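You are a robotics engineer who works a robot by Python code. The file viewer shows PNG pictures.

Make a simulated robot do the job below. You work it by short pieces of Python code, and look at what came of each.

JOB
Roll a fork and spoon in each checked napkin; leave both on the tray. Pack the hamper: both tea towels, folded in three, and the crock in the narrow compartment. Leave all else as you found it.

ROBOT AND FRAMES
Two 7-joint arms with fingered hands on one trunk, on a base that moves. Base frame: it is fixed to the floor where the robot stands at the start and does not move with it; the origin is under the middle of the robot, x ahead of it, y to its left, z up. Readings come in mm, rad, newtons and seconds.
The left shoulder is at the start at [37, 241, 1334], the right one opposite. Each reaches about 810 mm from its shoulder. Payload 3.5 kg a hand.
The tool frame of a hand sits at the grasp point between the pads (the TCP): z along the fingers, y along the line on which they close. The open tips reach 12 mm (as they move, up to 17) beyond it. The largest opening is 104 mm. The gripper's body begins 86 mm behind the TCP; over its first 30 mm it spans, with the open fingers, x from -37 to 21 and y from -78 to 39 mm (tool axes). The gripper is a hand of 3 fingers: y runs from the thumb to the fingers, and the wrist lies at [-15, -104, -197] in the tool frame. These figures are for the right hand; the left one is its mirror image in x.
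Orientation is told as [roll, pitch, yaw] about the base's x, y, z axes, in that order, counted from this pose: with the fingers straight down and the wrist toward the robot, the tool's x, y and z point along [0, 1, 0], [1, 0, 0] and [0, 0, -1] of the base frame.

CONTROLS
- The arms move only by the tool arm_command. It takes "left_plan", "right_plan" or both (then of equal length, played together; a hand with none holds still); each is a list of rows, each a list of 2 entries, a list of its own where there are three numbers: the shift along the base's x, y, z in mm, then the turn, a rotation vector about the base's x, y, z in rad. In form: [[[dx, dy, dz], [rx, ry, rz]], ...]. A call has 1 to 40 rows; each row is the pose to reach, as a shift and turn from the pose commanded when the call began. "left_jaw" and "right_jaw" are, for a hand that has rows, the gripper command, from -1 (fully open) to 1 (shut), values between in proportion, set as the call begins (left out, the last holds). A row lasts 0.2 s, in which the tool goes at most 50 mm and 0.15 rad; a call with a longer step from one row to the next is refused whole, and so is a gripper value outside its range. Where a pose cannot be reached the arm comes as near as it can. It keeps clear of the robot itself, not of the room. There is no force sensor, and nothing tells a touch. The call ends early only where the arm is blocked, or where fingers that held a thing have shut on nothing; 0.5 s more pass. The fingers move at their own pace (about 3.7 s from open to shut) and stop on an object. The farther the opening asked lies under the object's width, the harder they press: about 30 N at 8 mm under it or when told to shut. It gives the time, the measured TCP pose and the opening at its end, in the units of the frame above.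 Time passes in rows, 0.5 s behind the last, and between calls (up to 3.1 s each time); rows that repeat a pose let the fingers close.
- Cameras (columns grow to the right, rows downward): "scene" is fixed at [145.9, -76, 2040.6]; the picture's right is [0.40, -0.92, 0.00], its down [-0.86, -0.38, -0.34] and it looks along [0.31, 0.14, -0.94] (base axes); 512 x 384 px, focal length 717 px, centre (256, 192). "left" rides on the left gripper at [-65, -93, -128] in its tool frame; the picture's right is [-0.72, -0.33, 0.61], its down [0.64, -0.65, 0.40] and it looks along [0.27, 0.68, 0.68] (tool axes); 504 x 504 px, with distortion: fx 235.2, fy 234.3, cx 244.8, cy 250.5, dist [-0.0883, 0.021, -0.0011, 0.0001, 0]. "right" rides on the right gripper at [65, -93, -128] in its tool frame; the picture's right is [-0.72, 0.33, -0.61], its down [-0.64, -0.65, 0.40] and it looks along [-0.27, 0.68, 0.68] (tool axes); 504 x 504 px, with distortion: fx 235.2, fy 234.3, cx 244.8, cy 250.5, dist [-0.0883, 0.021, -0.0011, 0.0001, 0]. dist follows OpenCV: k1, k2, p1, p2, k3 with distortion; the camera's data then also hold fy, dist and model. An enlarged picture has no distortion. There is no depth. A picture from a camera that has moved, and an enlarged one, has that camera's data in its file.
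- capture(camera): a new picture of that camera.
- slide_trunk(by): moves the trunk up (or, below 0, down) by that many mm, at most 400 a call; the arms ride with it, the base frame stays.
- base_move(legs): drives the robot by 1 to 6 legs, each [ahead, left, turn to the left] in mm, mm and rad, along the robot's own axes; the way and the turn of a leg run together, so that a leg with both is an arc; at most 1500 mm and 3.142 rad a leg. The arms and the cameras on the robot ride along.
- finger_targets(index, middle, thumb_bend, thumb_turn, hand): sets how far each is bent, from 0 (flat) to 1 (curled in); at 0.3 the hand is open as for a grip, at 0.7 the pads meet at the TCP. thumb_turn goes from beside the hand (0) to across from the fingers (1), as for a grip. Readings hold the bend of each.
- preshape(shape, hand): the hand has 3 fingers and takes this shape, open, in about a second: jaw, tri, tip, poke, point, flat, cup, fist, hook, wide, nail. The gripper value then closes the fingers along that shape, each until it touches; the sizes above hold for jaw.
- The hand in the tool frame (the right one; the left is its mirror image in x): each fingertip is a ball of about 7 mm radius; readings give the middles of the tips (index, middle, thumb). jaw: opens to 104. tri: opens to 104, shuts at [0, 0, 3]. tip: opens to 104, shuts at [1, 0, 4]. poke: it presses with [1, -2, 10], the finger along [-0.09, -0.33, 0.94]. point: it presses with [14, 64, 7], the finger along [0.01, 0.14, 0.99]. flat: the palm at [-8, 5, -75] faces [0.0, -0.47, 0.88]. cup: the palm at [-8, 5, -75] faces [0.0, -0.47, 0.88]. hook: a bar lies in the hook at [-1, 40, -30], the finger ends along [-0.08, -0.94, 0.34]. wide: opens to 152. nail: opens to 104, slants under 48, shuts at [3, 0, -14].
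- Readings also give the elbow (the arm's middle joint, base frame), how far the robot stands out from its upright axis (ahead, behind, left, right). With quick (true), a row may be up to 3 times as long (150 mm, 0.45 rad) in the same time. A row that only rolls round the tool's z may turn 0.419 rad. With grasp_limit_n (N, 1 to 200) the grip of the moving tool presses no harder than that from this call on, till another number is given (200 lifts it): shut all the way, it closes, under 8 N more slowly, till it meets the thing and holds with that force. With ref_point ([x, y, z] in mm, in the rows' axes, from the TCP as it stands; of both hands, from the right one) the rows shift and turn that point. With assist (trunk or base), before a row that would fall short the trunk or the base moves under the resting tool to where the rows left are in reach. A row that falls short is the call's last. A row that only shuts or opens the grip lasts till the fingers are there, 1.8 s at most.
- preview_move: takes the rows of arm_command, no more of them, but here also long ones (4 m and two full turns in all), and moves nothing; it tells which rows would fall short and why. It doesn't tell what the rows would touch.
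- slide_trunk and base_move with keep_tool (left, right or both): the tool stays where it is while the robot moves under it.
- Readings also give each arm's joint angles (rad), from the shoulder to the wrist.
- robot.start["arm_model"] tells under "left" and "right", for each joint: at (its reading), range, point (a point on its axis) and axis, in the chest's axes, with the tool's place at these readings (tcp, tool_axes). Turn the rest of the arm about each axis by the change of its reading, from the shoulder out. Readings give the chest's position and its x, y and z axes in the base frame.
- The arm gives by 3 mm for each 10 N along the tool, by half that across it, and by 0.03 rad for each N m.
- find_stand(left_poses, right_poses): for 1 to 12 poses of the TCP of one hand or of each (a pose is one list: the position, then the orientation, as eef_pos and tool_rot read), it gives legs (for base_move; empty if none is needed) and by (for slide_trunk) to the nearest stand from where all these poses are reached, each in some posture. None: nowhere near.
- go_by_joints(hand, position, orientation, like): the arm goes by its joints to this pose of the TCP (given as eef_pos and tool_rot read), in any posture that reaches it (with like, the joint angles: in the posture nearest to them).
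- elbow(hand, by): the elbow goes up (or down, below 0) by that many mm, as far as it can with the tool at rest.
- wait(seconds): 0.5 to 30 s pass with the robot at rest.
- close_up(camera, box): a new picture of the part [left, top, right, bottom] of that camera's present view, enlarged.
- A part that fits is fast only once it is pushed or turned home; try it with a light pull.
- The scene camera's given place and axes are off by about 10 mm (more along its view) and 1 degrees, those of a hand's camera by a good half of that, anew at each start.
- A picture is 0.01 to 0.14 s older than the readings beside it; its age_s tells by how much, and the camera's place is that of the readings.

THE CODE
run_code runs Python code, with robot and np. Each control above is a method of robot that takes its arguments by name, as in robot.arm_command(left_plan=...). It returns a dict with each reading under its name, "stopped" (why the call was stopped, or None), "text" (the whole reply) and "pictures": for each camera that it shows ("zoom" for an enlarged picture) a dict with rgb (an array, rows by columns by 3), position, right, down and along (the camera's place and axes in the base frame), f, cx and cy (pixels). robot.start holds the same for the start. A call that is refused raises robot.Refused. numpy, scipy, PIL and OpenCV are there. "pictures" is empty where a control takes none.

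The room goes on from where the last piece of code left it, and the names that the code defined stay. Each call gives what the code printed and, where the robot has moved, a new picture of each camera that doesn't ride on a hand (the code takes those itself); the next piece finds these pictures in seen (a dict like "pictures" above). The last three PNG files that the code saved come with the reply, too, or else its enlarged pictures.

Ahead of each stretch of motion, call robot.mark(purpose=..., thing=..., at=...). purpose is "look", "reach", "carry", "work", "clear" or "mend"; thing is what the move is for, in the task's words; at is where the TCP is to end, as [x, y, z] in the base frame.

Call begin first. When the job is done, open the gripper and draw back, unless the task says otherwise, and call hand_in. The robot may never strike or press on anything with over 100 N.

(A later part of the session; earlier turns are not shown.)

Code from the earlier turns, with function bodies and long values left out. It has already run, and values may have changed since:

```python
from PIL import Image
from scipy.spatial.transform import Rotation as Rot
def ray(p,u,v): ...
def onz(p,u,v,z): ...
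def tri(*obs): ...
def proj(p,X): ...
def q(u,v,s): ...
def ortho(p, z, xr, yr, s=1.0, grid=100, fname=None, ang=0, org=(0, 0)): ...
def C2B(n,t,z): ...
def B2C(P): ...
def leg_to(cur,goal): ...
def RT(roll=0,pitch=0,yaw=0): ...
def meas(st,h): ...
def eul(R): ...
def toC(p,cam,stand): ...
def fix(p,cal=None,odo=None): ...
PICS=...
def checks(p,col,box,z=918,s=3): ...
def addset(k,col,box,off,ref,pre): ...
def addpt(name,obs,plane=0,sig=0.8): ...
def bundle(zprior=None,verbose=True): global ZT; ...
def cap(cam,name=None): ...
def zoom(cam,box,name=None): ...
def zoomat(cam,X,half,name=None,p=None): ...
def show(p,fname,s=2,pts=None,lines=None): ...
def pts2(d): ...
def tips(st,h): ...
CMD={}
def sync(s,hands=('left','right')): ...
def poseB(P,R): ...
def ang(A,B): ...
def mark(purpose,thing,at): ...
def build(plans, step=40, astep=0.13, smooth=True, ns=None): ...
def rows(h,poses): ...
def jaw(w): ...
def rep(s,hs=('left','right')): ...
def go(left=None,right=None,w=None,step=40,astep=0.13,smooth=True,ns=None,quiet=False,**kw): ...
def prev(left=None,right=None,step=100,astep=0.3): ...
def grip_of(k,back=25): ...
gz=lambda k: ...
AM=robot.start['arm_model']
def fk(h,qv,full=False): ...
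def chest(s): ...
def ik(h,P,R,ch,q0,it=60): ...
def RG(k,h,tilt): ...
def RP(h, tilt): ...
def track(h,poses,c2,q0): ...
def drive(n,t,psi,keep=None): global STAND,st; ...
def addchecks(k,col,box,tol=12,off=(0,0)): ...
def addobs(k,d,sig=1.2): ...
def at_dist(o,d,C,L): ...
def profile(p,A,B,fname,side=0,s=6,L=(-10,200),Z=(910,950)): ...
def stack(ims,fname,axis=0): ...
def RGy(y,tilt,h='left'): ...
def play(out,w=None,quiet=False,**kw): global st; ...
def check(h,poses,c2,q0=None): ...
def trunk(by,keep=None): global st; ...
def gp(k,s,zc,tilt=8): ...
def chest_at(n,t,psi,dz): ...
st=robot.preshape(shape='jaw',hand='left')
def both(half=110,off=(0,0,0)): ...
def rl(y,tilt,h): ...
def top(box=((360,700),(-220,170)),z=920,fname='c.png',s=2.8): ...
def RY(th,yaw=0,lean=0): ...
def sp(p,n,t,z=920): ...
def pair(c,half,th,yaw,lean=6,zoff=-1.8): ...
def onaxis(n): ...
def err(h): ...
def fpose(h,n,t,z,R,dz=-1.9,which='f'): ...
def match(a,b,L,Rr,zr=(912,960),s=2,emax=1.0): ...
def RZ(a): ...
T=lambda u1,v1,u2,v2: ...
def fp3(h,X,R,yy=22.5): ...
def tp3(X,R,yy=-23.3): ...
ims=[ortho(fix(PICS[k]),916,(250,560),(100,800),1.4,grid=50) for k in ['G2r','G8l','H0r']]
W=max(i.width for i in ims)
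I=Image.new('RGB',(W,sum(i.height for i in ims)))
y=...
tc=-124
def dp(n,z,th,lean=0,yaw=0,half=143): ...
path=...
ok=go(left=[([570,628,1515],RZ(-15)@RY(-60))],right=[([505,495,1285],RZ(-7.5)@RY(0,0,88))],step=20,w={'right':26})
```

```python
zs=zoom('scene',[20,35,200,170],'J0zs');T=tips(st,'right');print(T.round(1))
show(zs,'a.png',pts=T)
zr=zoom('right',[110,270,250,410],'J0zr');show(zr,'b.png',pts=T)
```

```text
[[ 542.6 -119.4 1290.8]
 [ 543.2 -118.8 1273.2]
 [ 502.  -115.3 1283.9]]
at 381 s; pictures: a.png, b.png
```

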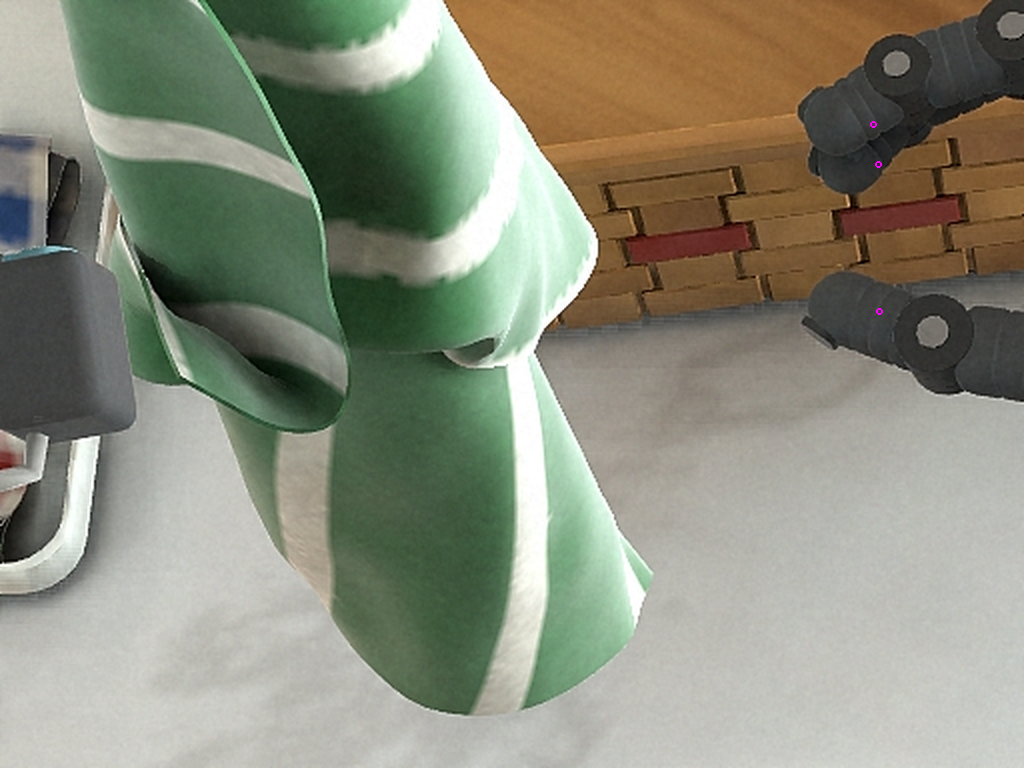

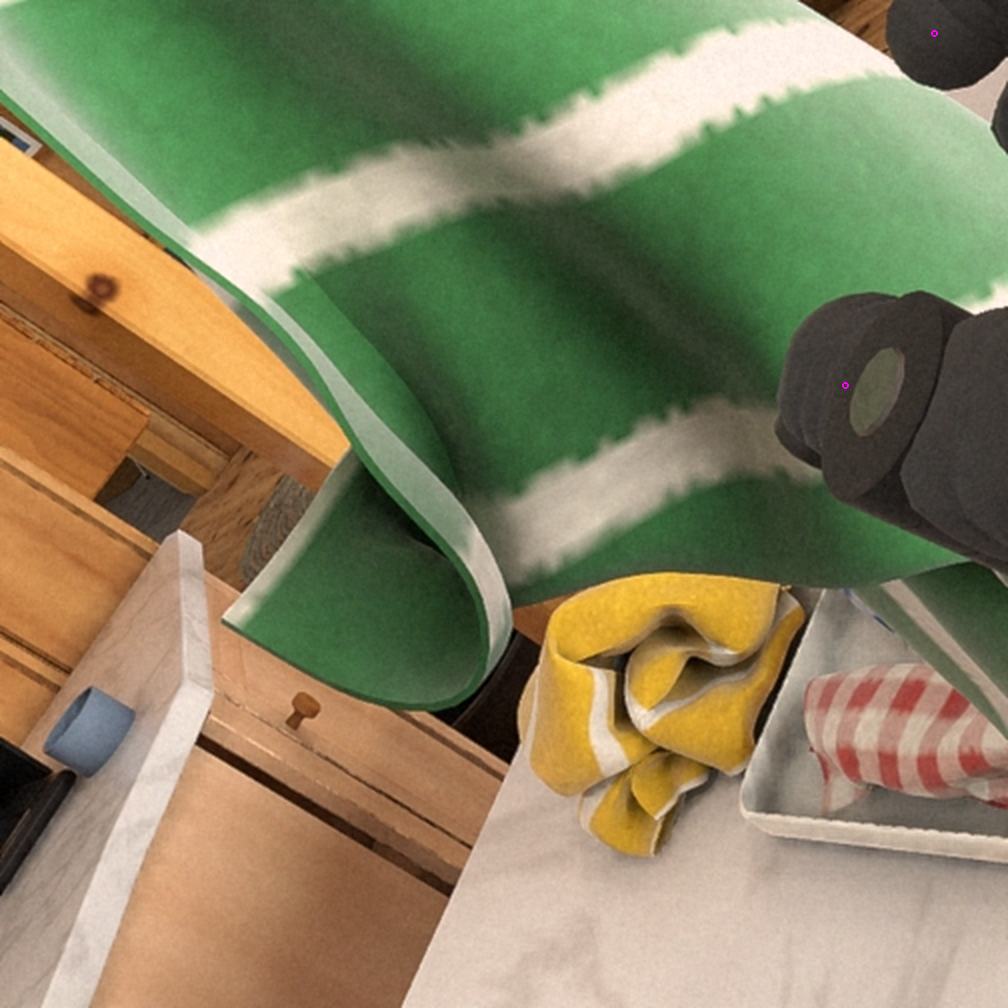

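```python
OFF=np.array([2.4,7.2,0])
def sfix(p): o=dict(p);o['position']=p['position']-OFF;return o
zs2=sfix(zs)
print(((proj(zs2,T)+.5)*2-.5).round(0))
def curve3(pa,A,pb,B,s=2):
    # for each point in A (pa) find closest approach along polyline B (pb)
    B=np.array(B,float);Bd=np.concatenate([np.linspace(B[i],B[i+1],30) for i in range(len(B)-1)])
    out=[]
    for u in A:
        r=[tri((pa,*q(*u,s)),(pb,*q(*v,s))) for v in Bd];e=np.array([x[1][0] for x in r])
        idx=[i for i in range(len(e)) if e[i]<=e[max(0,i-8):i+9].min() and e[i]<2.5]
        keep=[]
        for i in idx:
            if not keep or i-keep[-1]>10: keep.append(i)
        print(u,[(r[i][0].round(0).tolist(),e[i],Bd[i].round(0).tolist()) for i in keep])
print(tri((zs2,*q(186,380,2)),(zr,*q(223,622,2))))
curve3(zs2,[(215,15),(260,95),(305,172),(312,198),(326,260),(337,325),(346,365),(345,398),(325,427),(290,430),(240,413)],zr,[(0,95),(190,255),(290,350),(355,445),(420,520),(462,560),(487,620),(485,675),(455,703),(400,705),(330,680),(223,622)])
curve3(zs2,[(150,290),(120,230)],zr,[(223,622),(280,550),(350,450),(380,400)])
```

```text
[[839. 119.]
 [844. 159.]
 [844. 306.]]
(array([ 502.661,   20.82 , 1288.353]), [0.2, 0.2])
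(215, 15) []
(260, 95) [([530.0, -10.0, 1348.0], np.float64(0.0), [72.0, 156.0])]
(305, 172) [([526.0, -13.0, 1324.0], np.float64(0.0), [211.0, 275.0])]
(312, 198) [([525.0, -13.0, 1316.0], np.float64(0.1), [256.0, 317.0])]
(326, 260) [([521.0, -11.0, 1298.0], np.float64(0.1), [337.0, 419.0])]
(337, 325) [([517.0, -9.0, 1278.0], np.float64(0.0), [430.0, 530.0])]
(346, 365) [([513.0, -8.0, 1267.0], np.float64(0.1), [477.0, 595.0]), ([493.0, -14.0, 1298.0], np.float64(2.1), [223.0, 622.0])]
(345, 398) [([508.0, -6.0, 1261.0], np.float64(0.0), [486.0, 652.0]), ([493.0, -12.0, 1290.0], np.float64(0.0), [267.0, 646.0])]
(325, 427) [([503.0, -1.0, 1259.0], np.float64(0.0), [457.0, 701.0]), ([500.0, -2.0, 1264.0], np.float64(0.2), [427.0, 704.0]), ([497.0, -3.0, 1269.0], np.float64(0.0), [388.0, 701.0])]
(290, 430) [([505.0, 7.0, 1256.0], np.float64(0.2), [455.0, 703.0]), ([502.0, 6.0, 1261.0], np.float64(0.1), [421.0, 704.0]), ([501.0, 5.0, 1264.0], np.float64(0.1), [400.0, 705.0])]
(240, 413) [([514.0, 18.0, 1250.0], np.float64(0.0), [479.0, 681.0]), ([510.0, 17.0, 1254.0], np.float64(1.5), [444.0, 703.0]), ([508.0, 17.0, 1258.0], np.float64(1.6), [423.0, 704.0]), ([501.0, 13.0, 1273.0], np.float64(0.0), [326.0, 678.0])]
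(150, 290) [([527.0, 28.0, 1285.0], np.float64(0.1), [316.0, 498.0])]
(120, 230) [([543.0, 34.0, 1283.0], np.float64(0.1), [363.0, 428.0])]
at 381 s; pictures: none, as the robot has not moved
```

```python
zr2=zoom('right',[110,230,300,420],'J0zr2');show(zr2,'b.png',pts=T)
print('5th stripe');curve3(zs2,[(335,248),(380,255),(430,262),(470,243),(495,205)],zr,[(500,555),(560,510),(620,470),(700,437),(770,435),(820,465)])
print('4th stripe');curve3(zs2,[(250,55),(300,68),(350,72),(400,55),(425,15)],zr,[(210,270),(300,225),(400,185),(520,175),(600,140),(700,85),(800,50),(880,55)])
print('hem');curve3(zs2,[(350,350),(400,350),(445,350)],zr,[(515,605),(600,582),(660,572),(760,583),(850,588),(960,562)])
```

```text
5th stripe
(335, 248) [([556.0, -3.0, 1242.0], np.float64(0.0), [697.0, 438.0]), ([567.0, 0.0, 1222.0], np.float64(0.0), [792.0, 448.0])]
(380, 255) [([550.0, -14.0, 1247.0], np.float64(0.0), [700.0, 437.0]), ([560.0, -11.0, 1229.0], np.float64(0.0), [791.0, 447.0])]
(430, 262) [([544.0, -25.0, 1251.0], np.float64(0.0), [710.0, 437.0]), ([552.0, -23.0, 1237.0], np.float64(0.0), [786.0, 444.0])]
(470, 243) [([548.0, -33.0, 1246.0], np.float64(2.2), [770.0, 435.0])]
(495, 205) []
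4th stripe
(250, 55) [([571.0, 1.0, 1298.0], np.float64(0.0), [470.0, 179.0])]
(300, 68) [([567.0, -9.0, 1298.0], np.float64(0.0), [487.0, 178.0])]
(350, 72) [([566.0, -19.0, 1295.0], np.float64(0.0), [531.0, 170.0])]
(400, 55) [([571.0, -29.0, 1291.0], np.float64(0.0), [600.0, 140.0])]
(425, 15) [([585.0, -34.0, 1284.0], np.float64(0.0), [683.0, 94.0])]
hem
(350, 350) [([528.0, -6.0, 1246.0], np.float64(0.0), [619.0, 579.0]), ([543.0, -1.0, 1219.0], np.float64(0.2), [760.0, 583.0]), ([546.0, 0.0, 1213.0], np.float64(0.2), [791.0, 585.0]), ([550.0, 2.0, 1205.0], np.float64(0.2), [825.0, 587.0])]
(400, 350) [([525.0, -17.0, 1247.0], np.float64(0.0), [648.0, 574.0]), ([530.0, -15.0, 1240.0], np.float64(0.0), [691.0, 575.0]), ([537.0, -13.0, 1225.0], np.float64(0.2), [766.0, 583.0]), ([541.0, -12.0, 1219.0], np.float64(0.2), [800.0, 585.0]), ([548.0, -10.0, 1206.0], np.float64(0.0), [861.0, 585.0])]
(445, 350) [([521.0, -27.0, 1251.0], np.float64(0.3), [656.0, 573.0]), ([531.0, -24.0, 1232.0], np.float64(0.6), [763.0, 583.0]), ([535.0, -23.0, 1226.0], np.float64(0.6), [797.0, 585.0]), ([545.0, -20.0, 1210.0], np.float64(0.0), [880.0, 581.0])]
at 381 s; pictures: b.png
```

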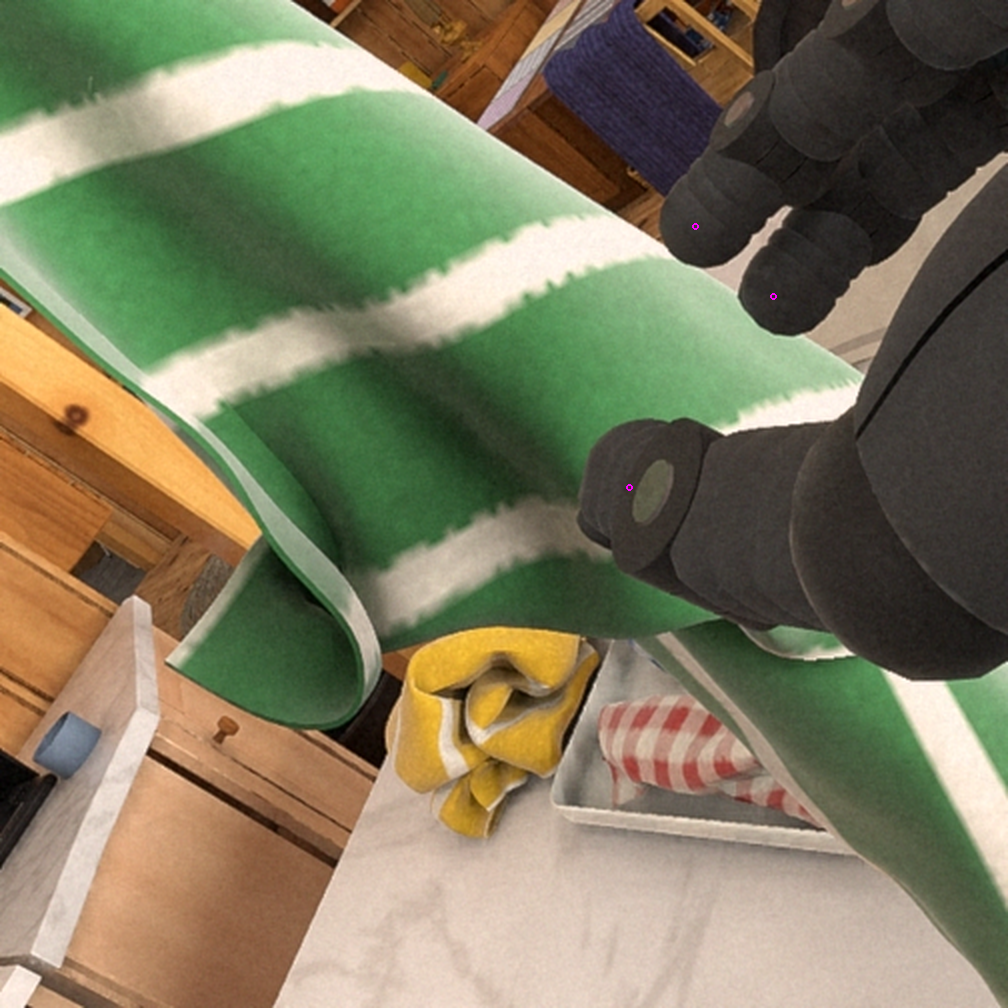

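```python
Rg=RZ(-20)@RY(10,0,88);G=np.array([520,5,1279.])
P1=G+7*Rg[:,1]
mark('reach','green tea towel, second corner',P1)
ok=go(right=[(P1-45*Rg[:,2]+[0,0,5],Rg),(P1-10*Rg[:,2]+[0,0,3],Rg),(P1,Rg)],w=20,step=[25,14,8])
zs=sfix(zoom('scene',[20,35,200,170],'J1zs'));zr=zoomat('right',G,70,'J1zr');T=tips(st,'right')
show(zs,'a.png',pts=T);show(zr,'b.png',pts=T)
```

```text
right [ 526.     3.1 1277.9] [ 88.   10.  -19.9] err [-0.5  0.5  0.1] w 20.2 tips [[5.4, 16.8, 3.8], [-10.7, 16.9, 3.9], [-0.2, -17.4, 3.1]]
at 384 s; pictures: scene, a.png, b.png
```

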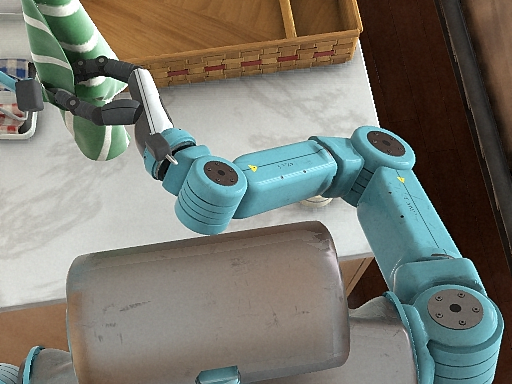

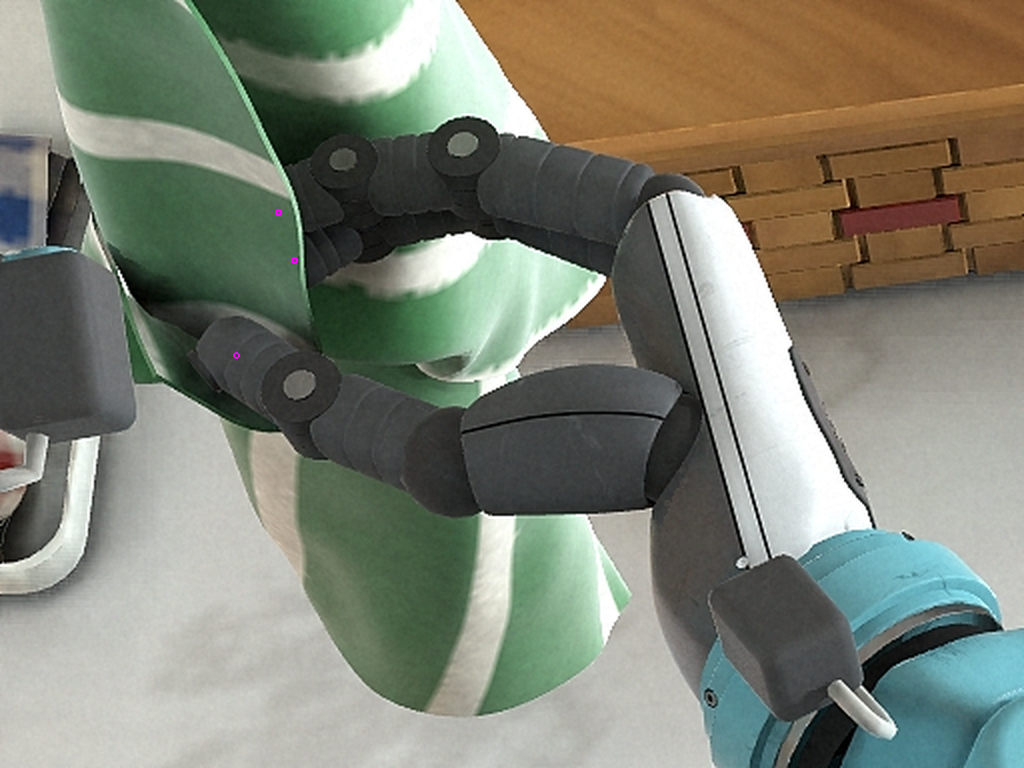

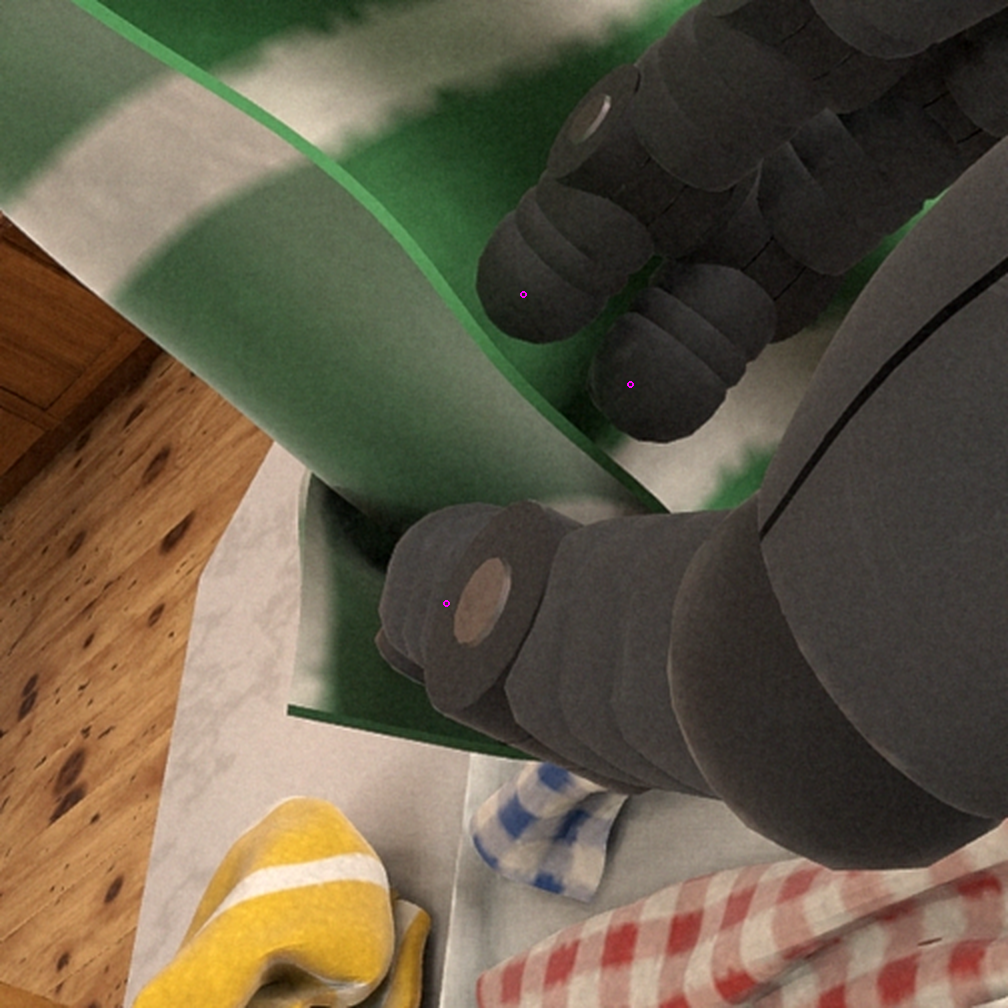

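```python
P2=P1-3*Rg[:,1]+3*Rg[:,2]+[0,0,-2]
ok=go(right=[(P2,Rg)],w=-1 if False else 0,ns=[5],grasp_limit_n=14)
zs=sfix(zoom('scene',[20,35,200,170],'J2zs'));zr=zoomat('right',G,70,'J2zr');T=tips(st,'right')
show(zs,'a.png',pts=T);show(zr,'b.png',pts=T)
```

```text
right [ 524.8    6.4 1276.2] [ 88.   10.1 -19.9] err [ 0.1 -0.  -0. ] w 0.0 tips [[4.9, 4.1, 4.6], [-10.7, 2.0, 4.3], [-0.7, -7.8, 3.6]]
at 386 s; pictures: scene, a.png, b.png
```

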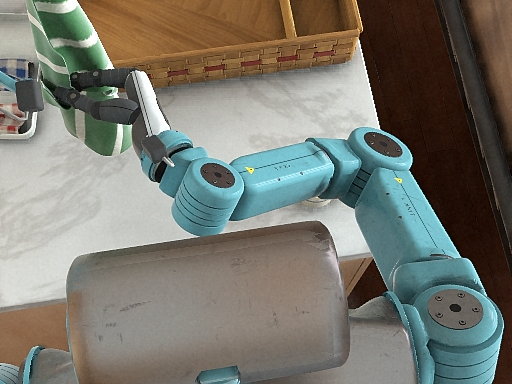

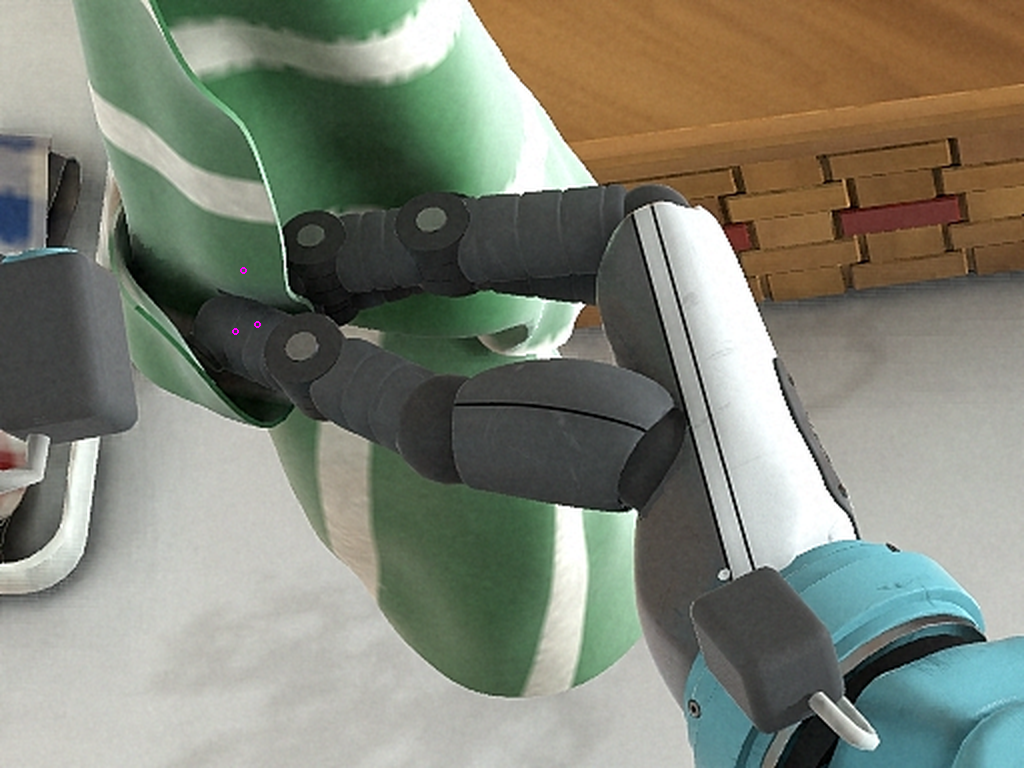

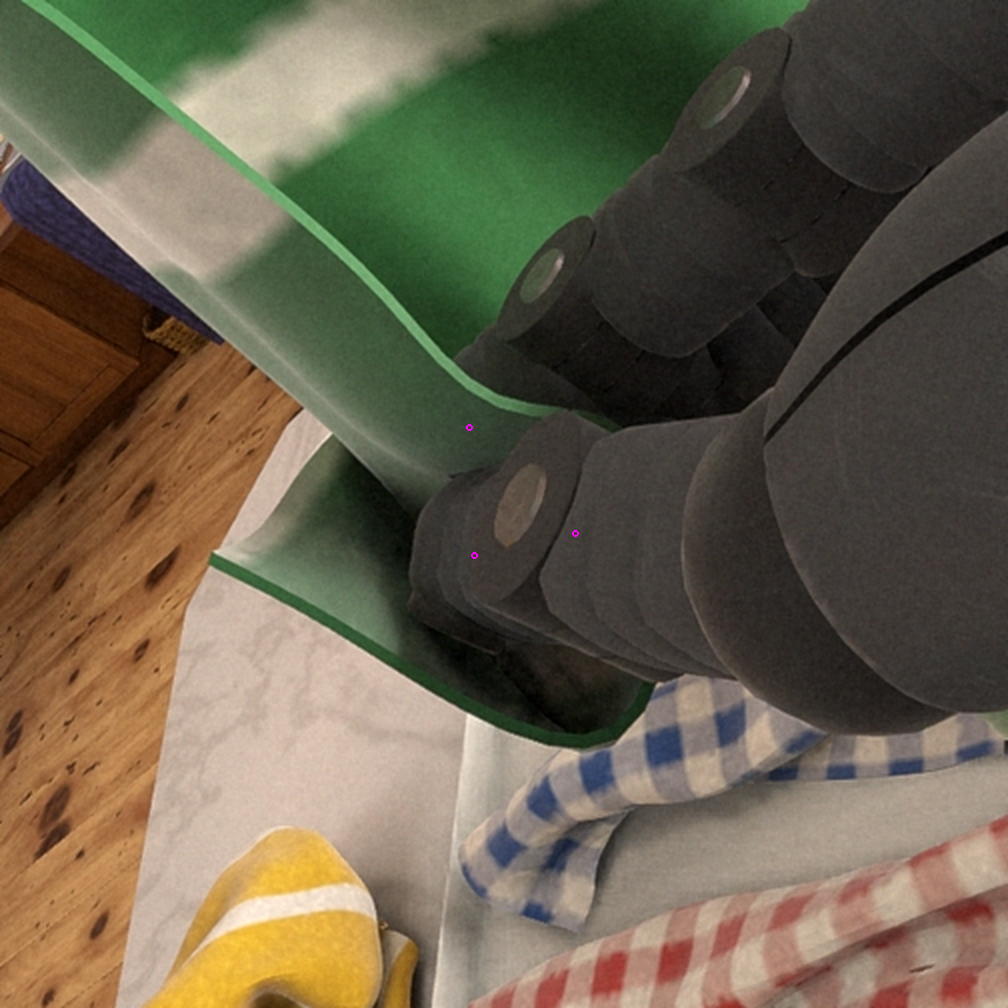

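```python
from scipy.spatial.transform import Slerp
def slerp(Ra,Rb,f): return Slerp([0,1],Rot.from_matrix([Ra,Rb]))(f).as_matrix()
L0,RL0=CMD['left'];R0p,RR0=CMD['right']
L1=np.array([590,12,1490.]);RL1=RZ(-4)@RY(-62);RR1=RZ(4)@RY(-62)
d0=R0p-L0;d1=np.array([0,-243,0.]);Lw=[];Rw=[]
for f in (.2,.4,.6,.8,1):
    u0,u1=d0/np.linalg.norm(d0),d1/np.linalg.norm(d1);om=np.arccos(u0@u1);u=(np.sin((1-f)*om)*u0+np.sin(f*om)*u1)/np.sin(om)
    Lp=L0+(L1-L0)*f;Lw.append((Lp,slerp(RL0,RL1,f)));Rw.append((Lp+u*(243-6*np.sin(np.pi*f)),slerp(RR0,RR1,f)))
r=prev(left=Lw,right=Rw)
if 'every row' in r['text']:
    mark('work','green tea towel: spread it',Rw[-1][0])
    ok=go(left=Lw,right=Rw,step=30)
    s=cap('scene','J3s');a=cap('left','J3l');b=cap('right','J3r');show(a,'a.png');show(b,'b.png')
```

```text
10 rows: every row is in reach
left fingertips at the last pose, as now bent (base frame): [[495.0, 325.0, 1489.0], [485.0, 344.0, 1487.0], [489.0, 332.0, 1483.0]]
right fingertips at the last pose, as now bent (base frame): [[622.0, 135.0, 1492.0], [631.0, 122.0, 1490.0], [621.0, 127.0, 1481.0]]
left [ 589.5   11.7 1490. ] [ -0.5 -62.1  -3.4] err [-0.5 -0.3  0. ] w 0.0 tips [[-10.3, -0.3, 2.7], [11.5, -1.2, 3.6], [0.2, -6.4, 3.1]]
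right [ 589.7 -230.6 1490.4] [  0.1 -62.3   4. ] err [-0.3  0.4  0.4] w 0.0 tips [[5.2, 2.9, 3.5], [-10.7, 2.0, 4.3], [-1.7, -7.7, 4.4]]
at 392 s; pictures: scene, a.png, b.png
```

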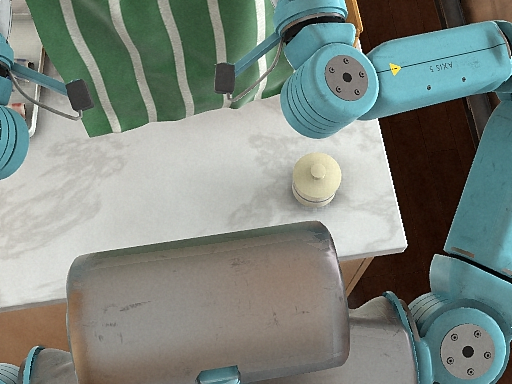

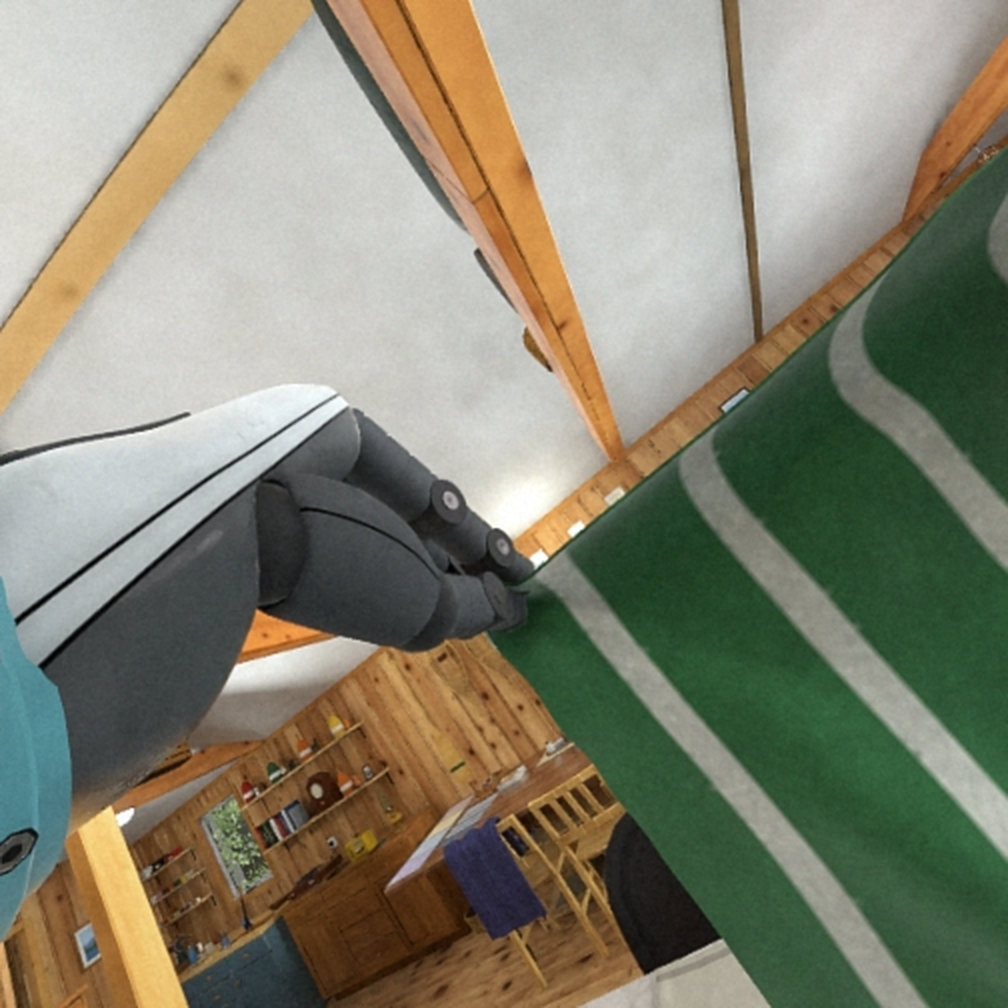

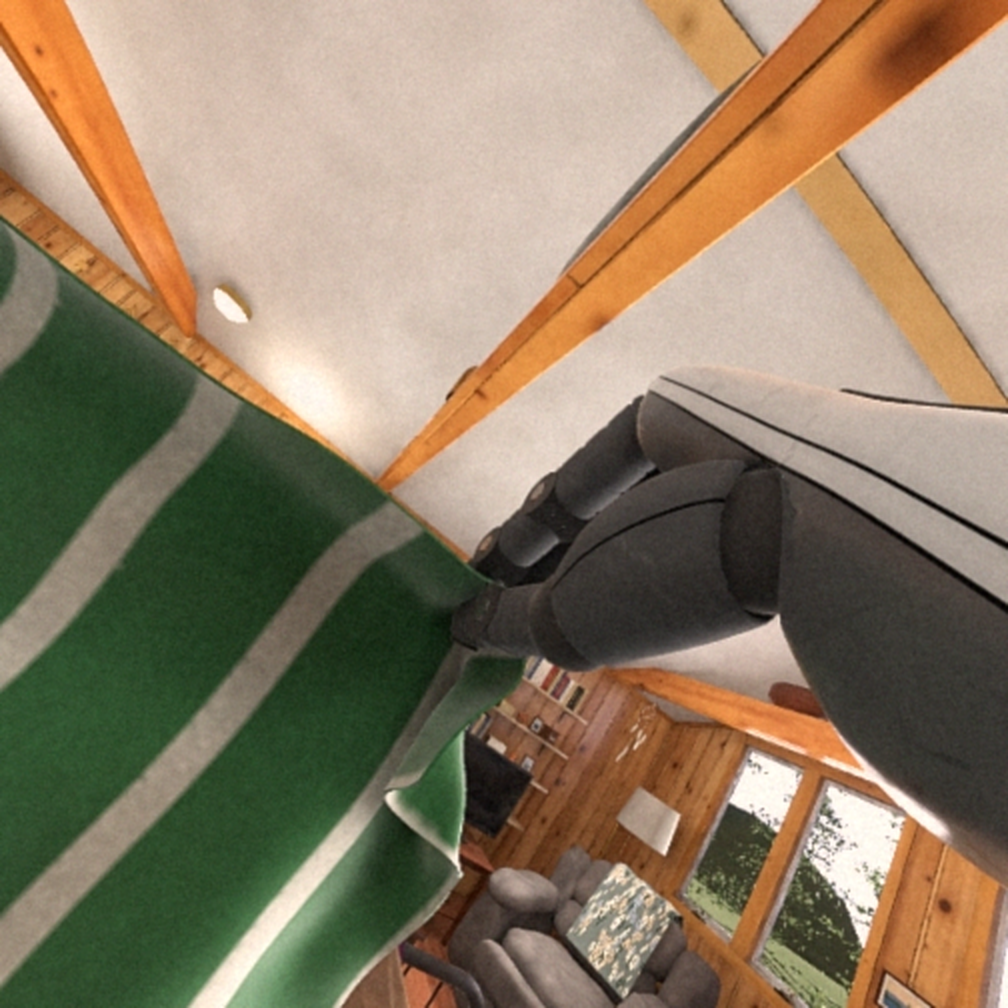

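```python
zs=sfix(zoom('scene',[10,0,330,240],'J3zs'));show(zs,'a.png')
zr=zoom('right',[130,260,330,504-44],'J3zr');show(zr,'b.png')
```

```text
at 394 s; pictures: a.png, b.png
```

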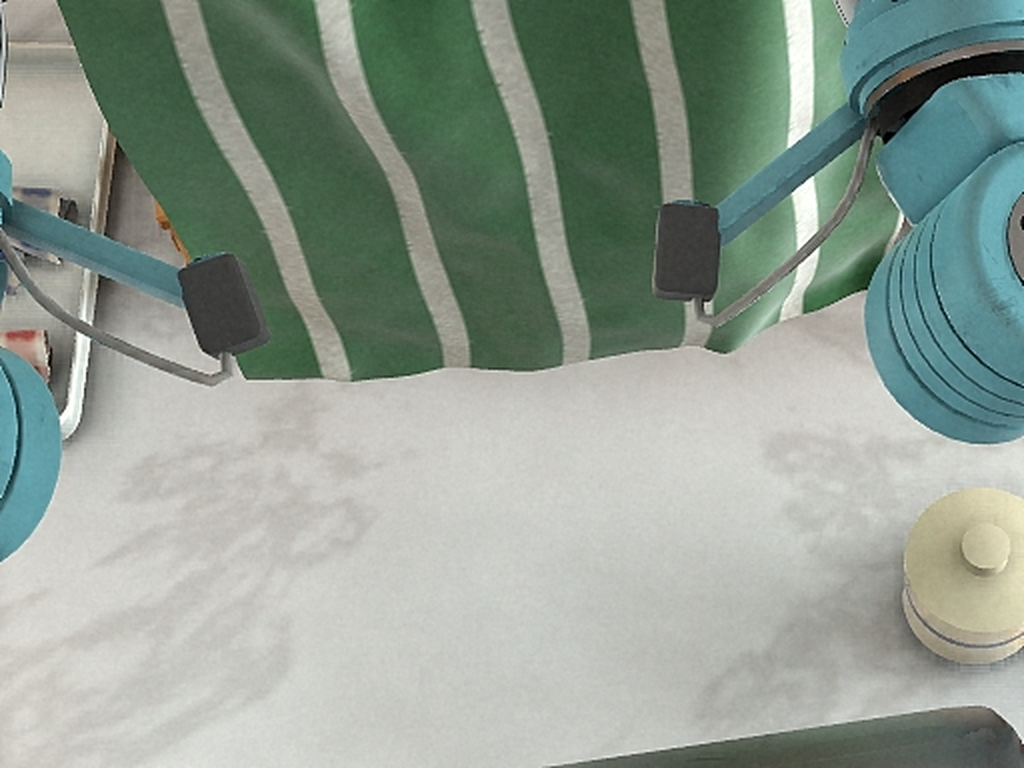

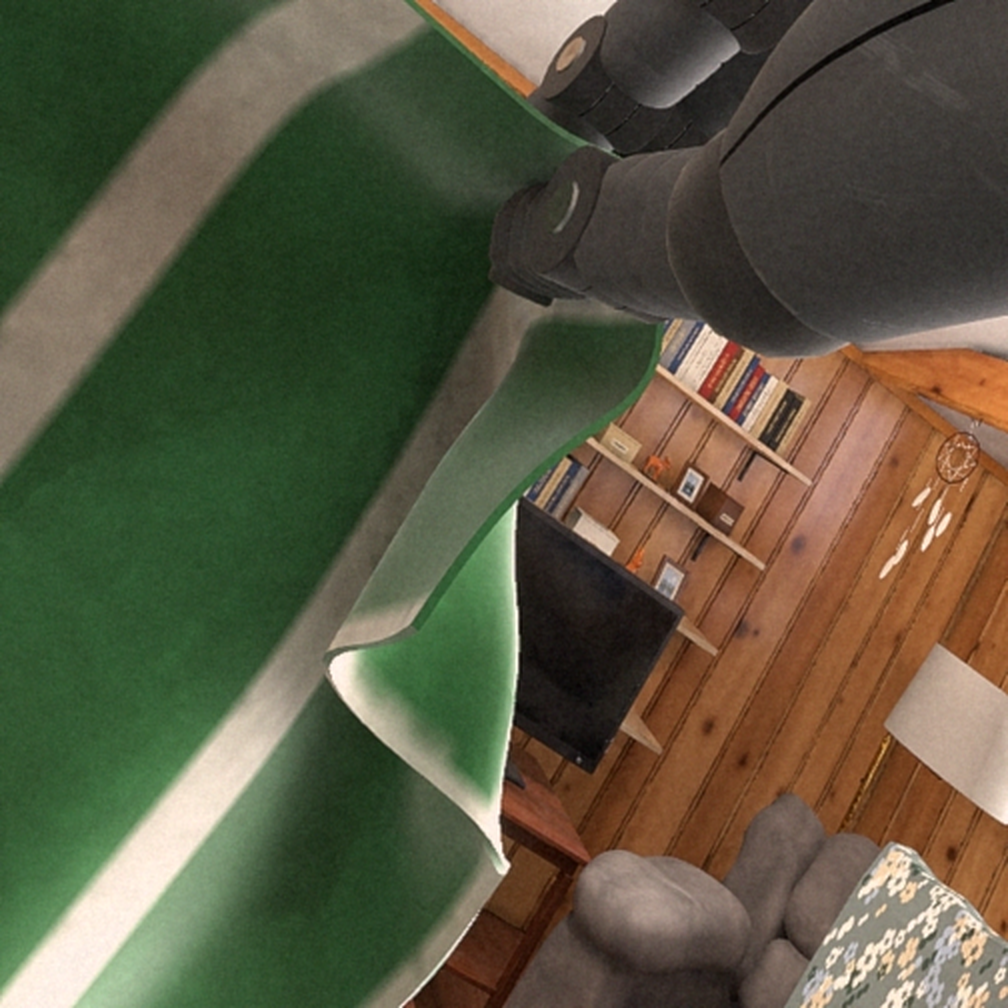

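```python
for uv in [(247,378),(336,380),(457,367),(576,361),(696,345),(792,318),(868,290)]:
    o,d=ray(zs,*q(*uv,2));print(uv,[(o+d*(nn-o[0])/d[0]).round(0).tolist() for nn in (590,602,614)])
for uv in [(57,0),(100,110),(150,200),(185,260)]:
    o,d=ray(zs,*q(*uv,2));print('left edge',uv,(o+d*(602-o[0])/d[0]).round(0))
print(np.array([j['range'] for j in robot.start['arm_model']['right']['joints']]) if 'joints' in robot.start['arm_model']['right'] else AM['right'])
```

```text
(247, 378) [[590.0, 21.0, 1065.0], [602.0, 25.0, 1042.0], [614.0, 29.0, 1018.0]]
(336, 380) [[590.0, -19.0, 1051.0], [602.0, -15.0, 1027.0], [614.0, -12.0, 1003.0]]
(457, 367) [[590.0, -76.0, 1047.0], [602.0, -74.0, 1024.0], [614.0, -73.0, 1000.0]]
(576, 361) [[590.0, -133.0, 1037.0], [602.0, -133.0, 1013.0], [614.0, -132.0, 989.0]]
(696, 345) [[590.0, -192.0, 1037.0], [602.0, -193.0, 1013.0], [614.0, -194.0, 989.0]]
(792, 318) [[590.0, -239.0, 1052.0], [602.0, -242.0, 1028.0], [614.0, -244.0, 1005.0]]
(868, 290) [[590.0, -276.0, 1071.0], [602.0, -279.0, 1047.0], [614.0, -282.0, 1024.0]]
left edge (57, 0) [ 602.   28. 1351.]
left edge (100, 110) [ 602.   31. 1280.]
left edge (150, 200) [ 602.   29. 1211.]
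left edge (185, 260) [ 602.   27. 1160.]
{'at': [0.59708, 0.73094, -0.64769, 2.374, 0.50405, -1.7743, 0.94527], 'range': [[-1.15192, 2.96706], [-0.40143, 2.56563], [-2.56563, 2.56563], [0.03491, 2.51327], [-2.86234, 2.86234], [-2.00713, 2.00713], [-3.00197, 3.00197]], 'point': [[20.0, -173.5, 0.0], [20.0, -240.5, 0.0], [57.9, -300.9, -55.7], [171.7, -429.0, -182.4], [226.4, -362.4, -145.7], [285.8, -212.4, -46.6], [320.9, -212.4, -89.0]], 'axis': [[0.0, -1.0, 0.0], [-0.8269, 0.0, -0.5623], [0.4186, -0.6676, -0.6157], [0.1996, -0.5938, 0.7795], [0.314, 0.7923, 0.5231], [0.6231, -0.5877, 0.5161], [0.6381, 0.0004, -0.77]], 'slides': [False, False, False, False, False, False, False], 'tcp': [399.3, -197.1, -238.8], 'tool_axes': [[0.0018, 1.0, 0.0021], [0.9989, -0.0019, 0.0462], [0.0462, 0.002, -0.9989]]}
at 394 s; pictures: none, as the robot has not moved
```

```python
def hp(n,z,th,tl=12.,tr=-231.,yaw=4):
    return (np.array([n,tl,z]),RZ(-yaw)@RY(th)),(np.array([n,tr,z]),RZ(yaw)@RY(th))
def go2(ws,**kw):
    return go(left=[w[0] for w in ws],right=[w[1] for w in ws],**kw)
def prev2(ws): return prev(left=[w[0] for w in ws],right=[w[1] for w in ws])
ws=[hp(600,1490,-62),hp(715,1490,-62),hp(730,1484,-62)]
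mark('carry','green tea towel into the hamper',ws[-1][0][0])
ok=go2(ws,step=[10,20,8])
zs4=sfix(zoom('scene',[10,0,330,240],'J4zs'));show(zs4,'a.png')
```

```text
left [ 729.9   11.8 1484.1] [ -0.5 -62.   -3.4] err [-0.1 -0.2  0.1] w 0.0 tips [[-10.3, -0.3, 2.7], [11.5, -1.2, 3.6], [0.2, -6.4, 3.1]]
right [ 730.  -230.9 1483.6] [  0.2 -62.2   3.9] err [ 0.   0.1 -0.4] w 0.0 tips [[5.2, 2.9, 3.5], [-10.7, 2.0, 4.3], [-1.7, -7.7, 4.4]]
at 397 s; pictures: scene, a.png
```

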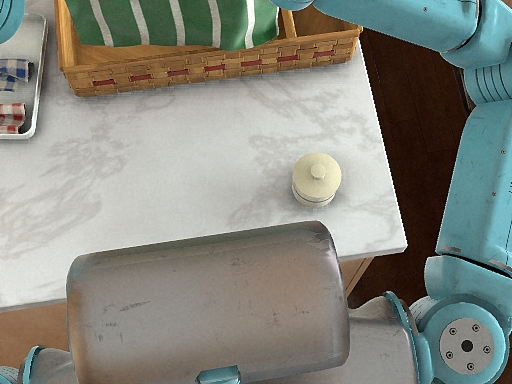

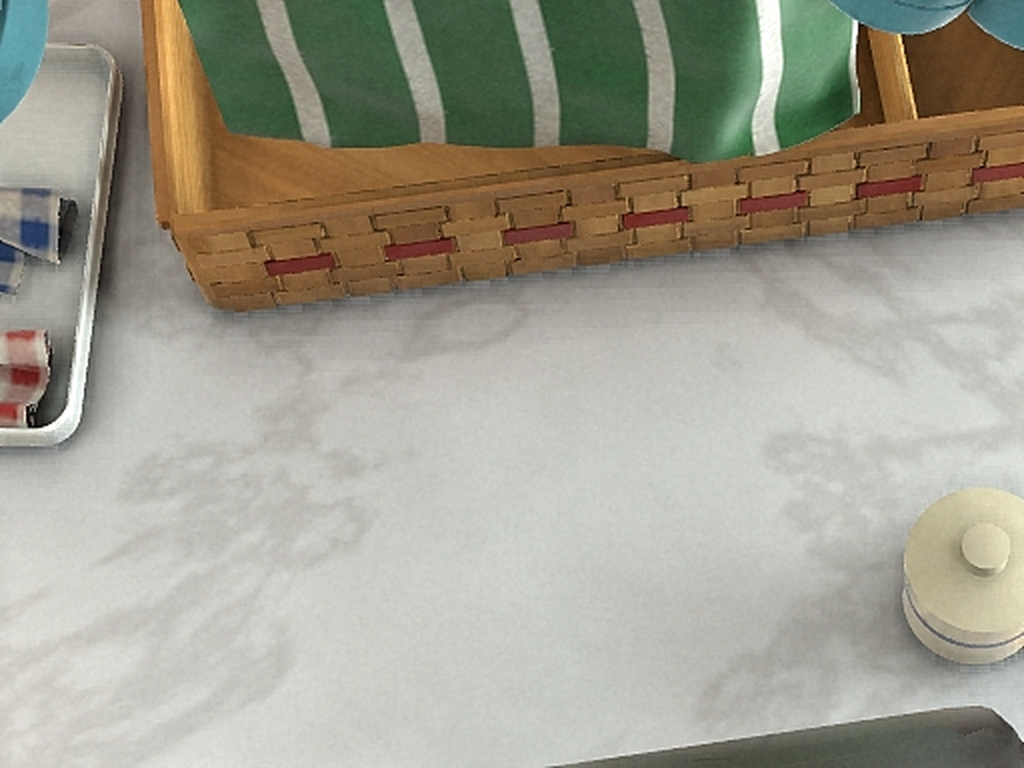

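```python
zs5=sfix(zoom('scene',[50,0,310,195],'J5zs'));show(zs5,'a.png')
z4=dict(zs4);z4['position']=zs4['position']-np.array([140,0,-6.])
for a_,b_ in [((247,378),(229,132)),((336,380),(317,147)),((457,367),(433,143)),((576,361),(546,146)),((696,345),(659,152)),((792,318),(767,154))]:
    print(tri((zs,*q(*a_,2)),(z4,*q(*b_,2))))
```

```text
(array([ 594.466,   22.487, 1056.257]), [0.0, 0.0])
(array([616.85 , -12.081, 997.583]), [0.5, 0.5])
(array([634.504, -70.158, 959.192]), [0.3, 0.3])
(array([ 650.4  , -130.961,  915.96 ]), [0.3, 0.3])
(array([ 709.768, -200.472,  796.75 ]), [2.0, 2.0])
(array([ 835.603, -285.177,  567.469]), [1.5, 1.5])
at 398 s; pictures: a.png
```

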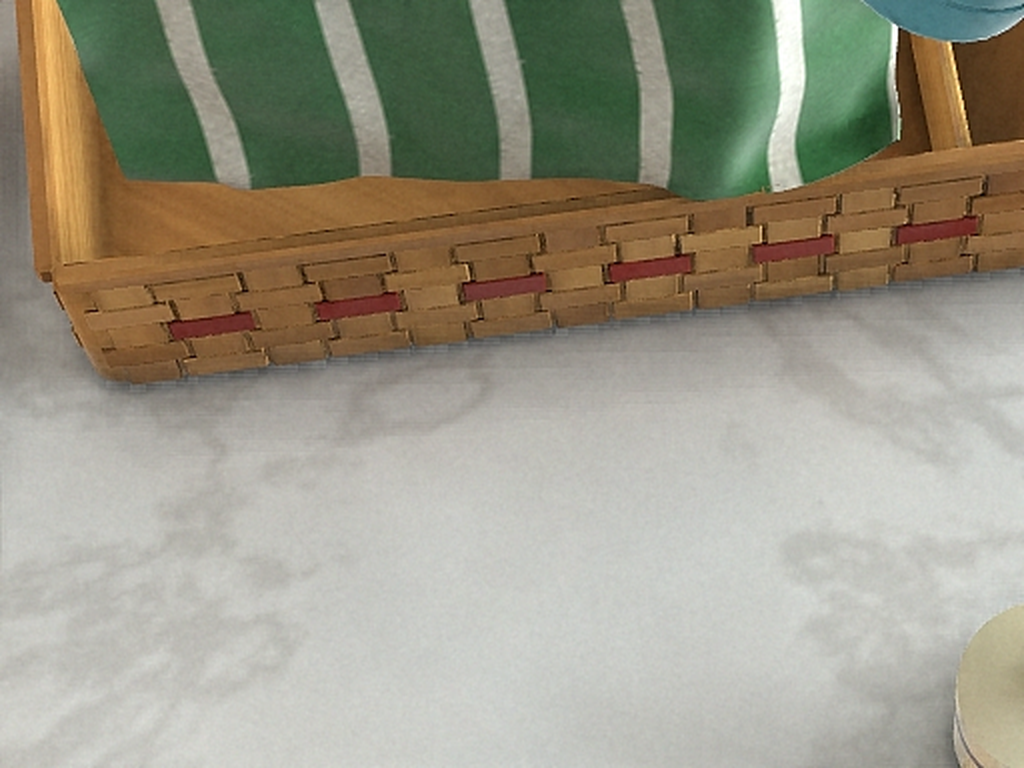

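```python
s0=sfix(fix(PICS['J0s']));P0=np.array([521.9,-120.8,1285.1]);R0_=RZ(-6.9)@RY(-0.4,0,87.9)
pts=[(325,182),(366,203),(425,217),(497,205),(505,238),(533,260),(545,288),(578,294),(585,312),(612,315),(612,340),(640,372),(680,383),(715,368),(722,368),(800,375),(910,378),(322,110),(355,83),(395,68),(480,80),(530,140),(572,192),(610,195),(655,220),(700,232),(750,270)]
OUT=[]
for uv in pts:
    X=onz(s0,*q(*uv,2),1275);l=R0_.T@(X-P0);OUT.append(l[1:]);print(uv,l.round(0),end='; ')
OUT=np.array(OUT)
print()
for th in (-20,-25,-30,-35):
    R=RY(th);W=np.c_[np.zeros(len(OUT)),OUT]@R.T
    side=W[:17][:,[0,2]]
    from numpy import interp
    for n,z in ((865,970),(875,965),(850,985)):
        S=side+[n,z];D=np.concatenate([np.linspace(S[i],S[i+1],20) for i in range(len(S)-1)])
        d=np.linalg.norm(D-[715,1014],axis=1).min();zz=D[np.abs(D[:,0]-712)<6][:,1].min()
        print(th,n,z,'dist to rim',d.round(0),'height over rim',(zz-1014).round(0))
print(st['left_elbow'],st['right_elbow'])
```

```text
(325, 182) [-10. -18.  12.]; (366, 203) [-10. -33. -13.]; (425, 217) [-12. -43. -48.]; (497, 205) [-13. -37. -92.]; (505, 238) [-13. -59. -96.]; (533, 260) [ -14.  -73. -112.]; (545, 288) [ -14.  -92. -118.]; (578, 294) [ -14.  -96. -137.]; (585, 312) [ -15. -108. -141.]; (612, 315) [ -15. -110. -157.]; (612, 340) [ -15. -126. -156.]; (640, 372) [ -15. -146. -171.]; (680, 383) [ -16. -153. -193.]; (715, 368) [ -17. -145. -214.]; (722, 368) [ -17. -145. -218.]; (800, 375) [ -19. -150. -263.]; (910, 378) [ -21. -154. -326.]; (322, 110) [-10.  31.  14.]; (355, 83) [-11.  50.  -6.]; (395, 68) [-12.  60. -31.]; (480, 80) [-14.  50. -83.]; (530, 140) [ -14.    7. -113.]; (572, 192) [ -15.  -29. -137.]; (610, 195) [ -16.  -32. -160.]; (655, 220) [ -17.  -49. -186.]; (700, 232) [ -17.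  -58. -212.]; (750, 270) [ -18.  -83. -240.]; 
-20 865 970 dist to rim 43.0 height over rim 52.0
-20 875 965 dist to rim 45.0 height over rim 55.0
-20 850 985 dist to rim 51.0 height over rim 59.0
-25 865 970 dist to rim 30.0 height over rim 38.0
-25 875 965 dist to rim 33.0 height over rim 33.0
-25 850 985 dist to rim 39.0 height over rim 39.0
-30 865 970 dist to rim 17.0 height over rim 22.0
-30 875 965 dist to rim 20.0 height over rim 19.0
-30 850 985 dist to rim 28.0 height over rim 28.0
-35 865 970 dist to rim 5.0 height over rim 4.0
-35 875 965 dist to rim 7.0 height over rim 5.0
-35 850 985 dist to rim 17.0 height over rim 15.0
[203.9, 443.0, 1338.0] [633.0, -185.0, 1360.1]
at 398 s; pictures: none, as the robot has not moved
```

```python
print(chest(st)[0].round(0), chest_at(111.1,-135.2,.8,-45)[0].round(0))
path=[(750,1490,-62),(725,1420,-58),(886,1246,-45),(726,1086,-33),(865,972,-25),(880,972,-25),(890,975,-28),(900,985,-30)]
for dz in (-45,-95,-130,-160):
    c2=chest_at(111.1,-135.2,.8,dz)
    print(dz,c2[0].round(0))
    for h,i in (('left',0),('right',1)):
        print('  ',h,check(h,[hp(*p)[i] for p in path],c2,st[h+'_joint angles']))
```

```text
[ 141. -137. 1289.] [ 137. -135. 1291.]
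-45 [ 137. -135. 1291.]
   left [(0, 1.7, -1.1, 1342), (0, 1.9, -1.2, 1311), (0, 1.1, -0.7, 1264), (0, 1.8, -1.1, 1191), (0, 0.6, -0.4, 1183), (1, 0.2, -0.2, 1194), (5, 0.2, -0.2, 1191), (10, 0.2, -0.2, 1193)]
   right [(0, 1.7, -1.2, 1362), (0, 1.9, -1.3, 1333), (0, 1.1, -0.8, 1277), (0, 1.8, -1.2, 1206), (0, 0.6, -0.5, 1188), (2, 0.2, -0.3, 1194), (7, 0.2, -0.3, 1191), (11, 0.2, -0.2, 1194)]
-95 [ 145. -135. 1243.]
   left [(0, 1.6, -1.1, 1321), (0, 1.8, -1.2, 1289), (0, 1.1, -0.8, 1239), (0, 1.9, -1.2, 1162), (0, 0.9, -0.6, 1149), (0, 0.7, -0.5, 1155), (0, 0.7, -0.5, 1153), (0, 0.6, -0.4, 1157)]
   right [(0, 1.6, -1.2, 1340), (0, 1.8, -1.3, 1311), (0, 1.1, -0.8, 1251), (0, 1.9, -1.3, 1178), (0, 0.9, -0.7, 1157), (0, 0.7, -0.6, 1160), (0, 0.6, -0.5, 1158), (0, 0.6, -0.5, 1161)]
-130 [ 151. -135. 1209.]
   left [(0, 1.5, -1.1, 1308), (0, 1.8, -1.3, 1275), (0, 1.1, -0.8, 1221), (0, 2.0, -1.2, 1143), (0, 1.0, -0.7, 1126), (0, 0.9, -0.6, 1131), (0, 0.8, -0.6, 1129), (0, 0.8, -0.5, 1133)]
   right [(0, 1.5, -1.2, 1325), (0, 1.7, -1.3, 1295), (0, 1.1, -0.9, 1234), (0, 1.9, -1.3, 1159), (0, 1.0, -0.8, 1135), (0, 0.9, -0.7, 1139), (0, 0.8, -0.6, 1137), (0, 0.8, -0.6, 1139)]
-160 [ 156. -135. 1179.]
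   left [(0, 1.4, -1.1, 1297), (0, 1.7, -1.3, 1263), (0, 1.1, -0.8, 1207), (0, 2.0, -1.3, 1127), (0, 1.1, -0.8, 1108), (0, 1.0, -0.7, 1112), (0, 0.9, -0.7, 1110), (0, 0.9, -0.6, 1114)]
   right [(0, 1.4, -1.2, 1313), (0, 1.7, -1.3, 1282), (0, 1.1, -0.9, 1219), (0, 2.0, -1.4, 1143), (0, 1.1, -0.8, 1117), (0, 1.0, -0.8, 1121), (0, 0.9, -0.7, 1118), (0, 0.9, -0.7, 1121)]
at 398 s; pictures: none, as the robot has not moved
```

```python
ok=go2([hp(736,1499,-62)],ns=[3])
zs6=sfix(zoom('scene',[50,0,310,195],'J6zs'));show(zs6,'a.png')
```

```text
left [ 736.4   11.9 1498.5] [ -0.6 -62.   -3.3] err [ 0.4 -0.1 -0.5] w 0.0 tips [[-10.3, -0.3, 2.7], [11.5, -1.2, 3.6], [0.2, -6.4, 3.1]]
right [ 735.7 -230.4 1498.9] [  0.2 -62.2   3.8] err [-0.3  0.6 -0.1] w 0.0 tips [[5.2, 2.9, 3.5], [-10.7, 2.0, 4.3], [-1.7, -7.7, 4.4]]
at 399 s; pictures: scene, a.png
```

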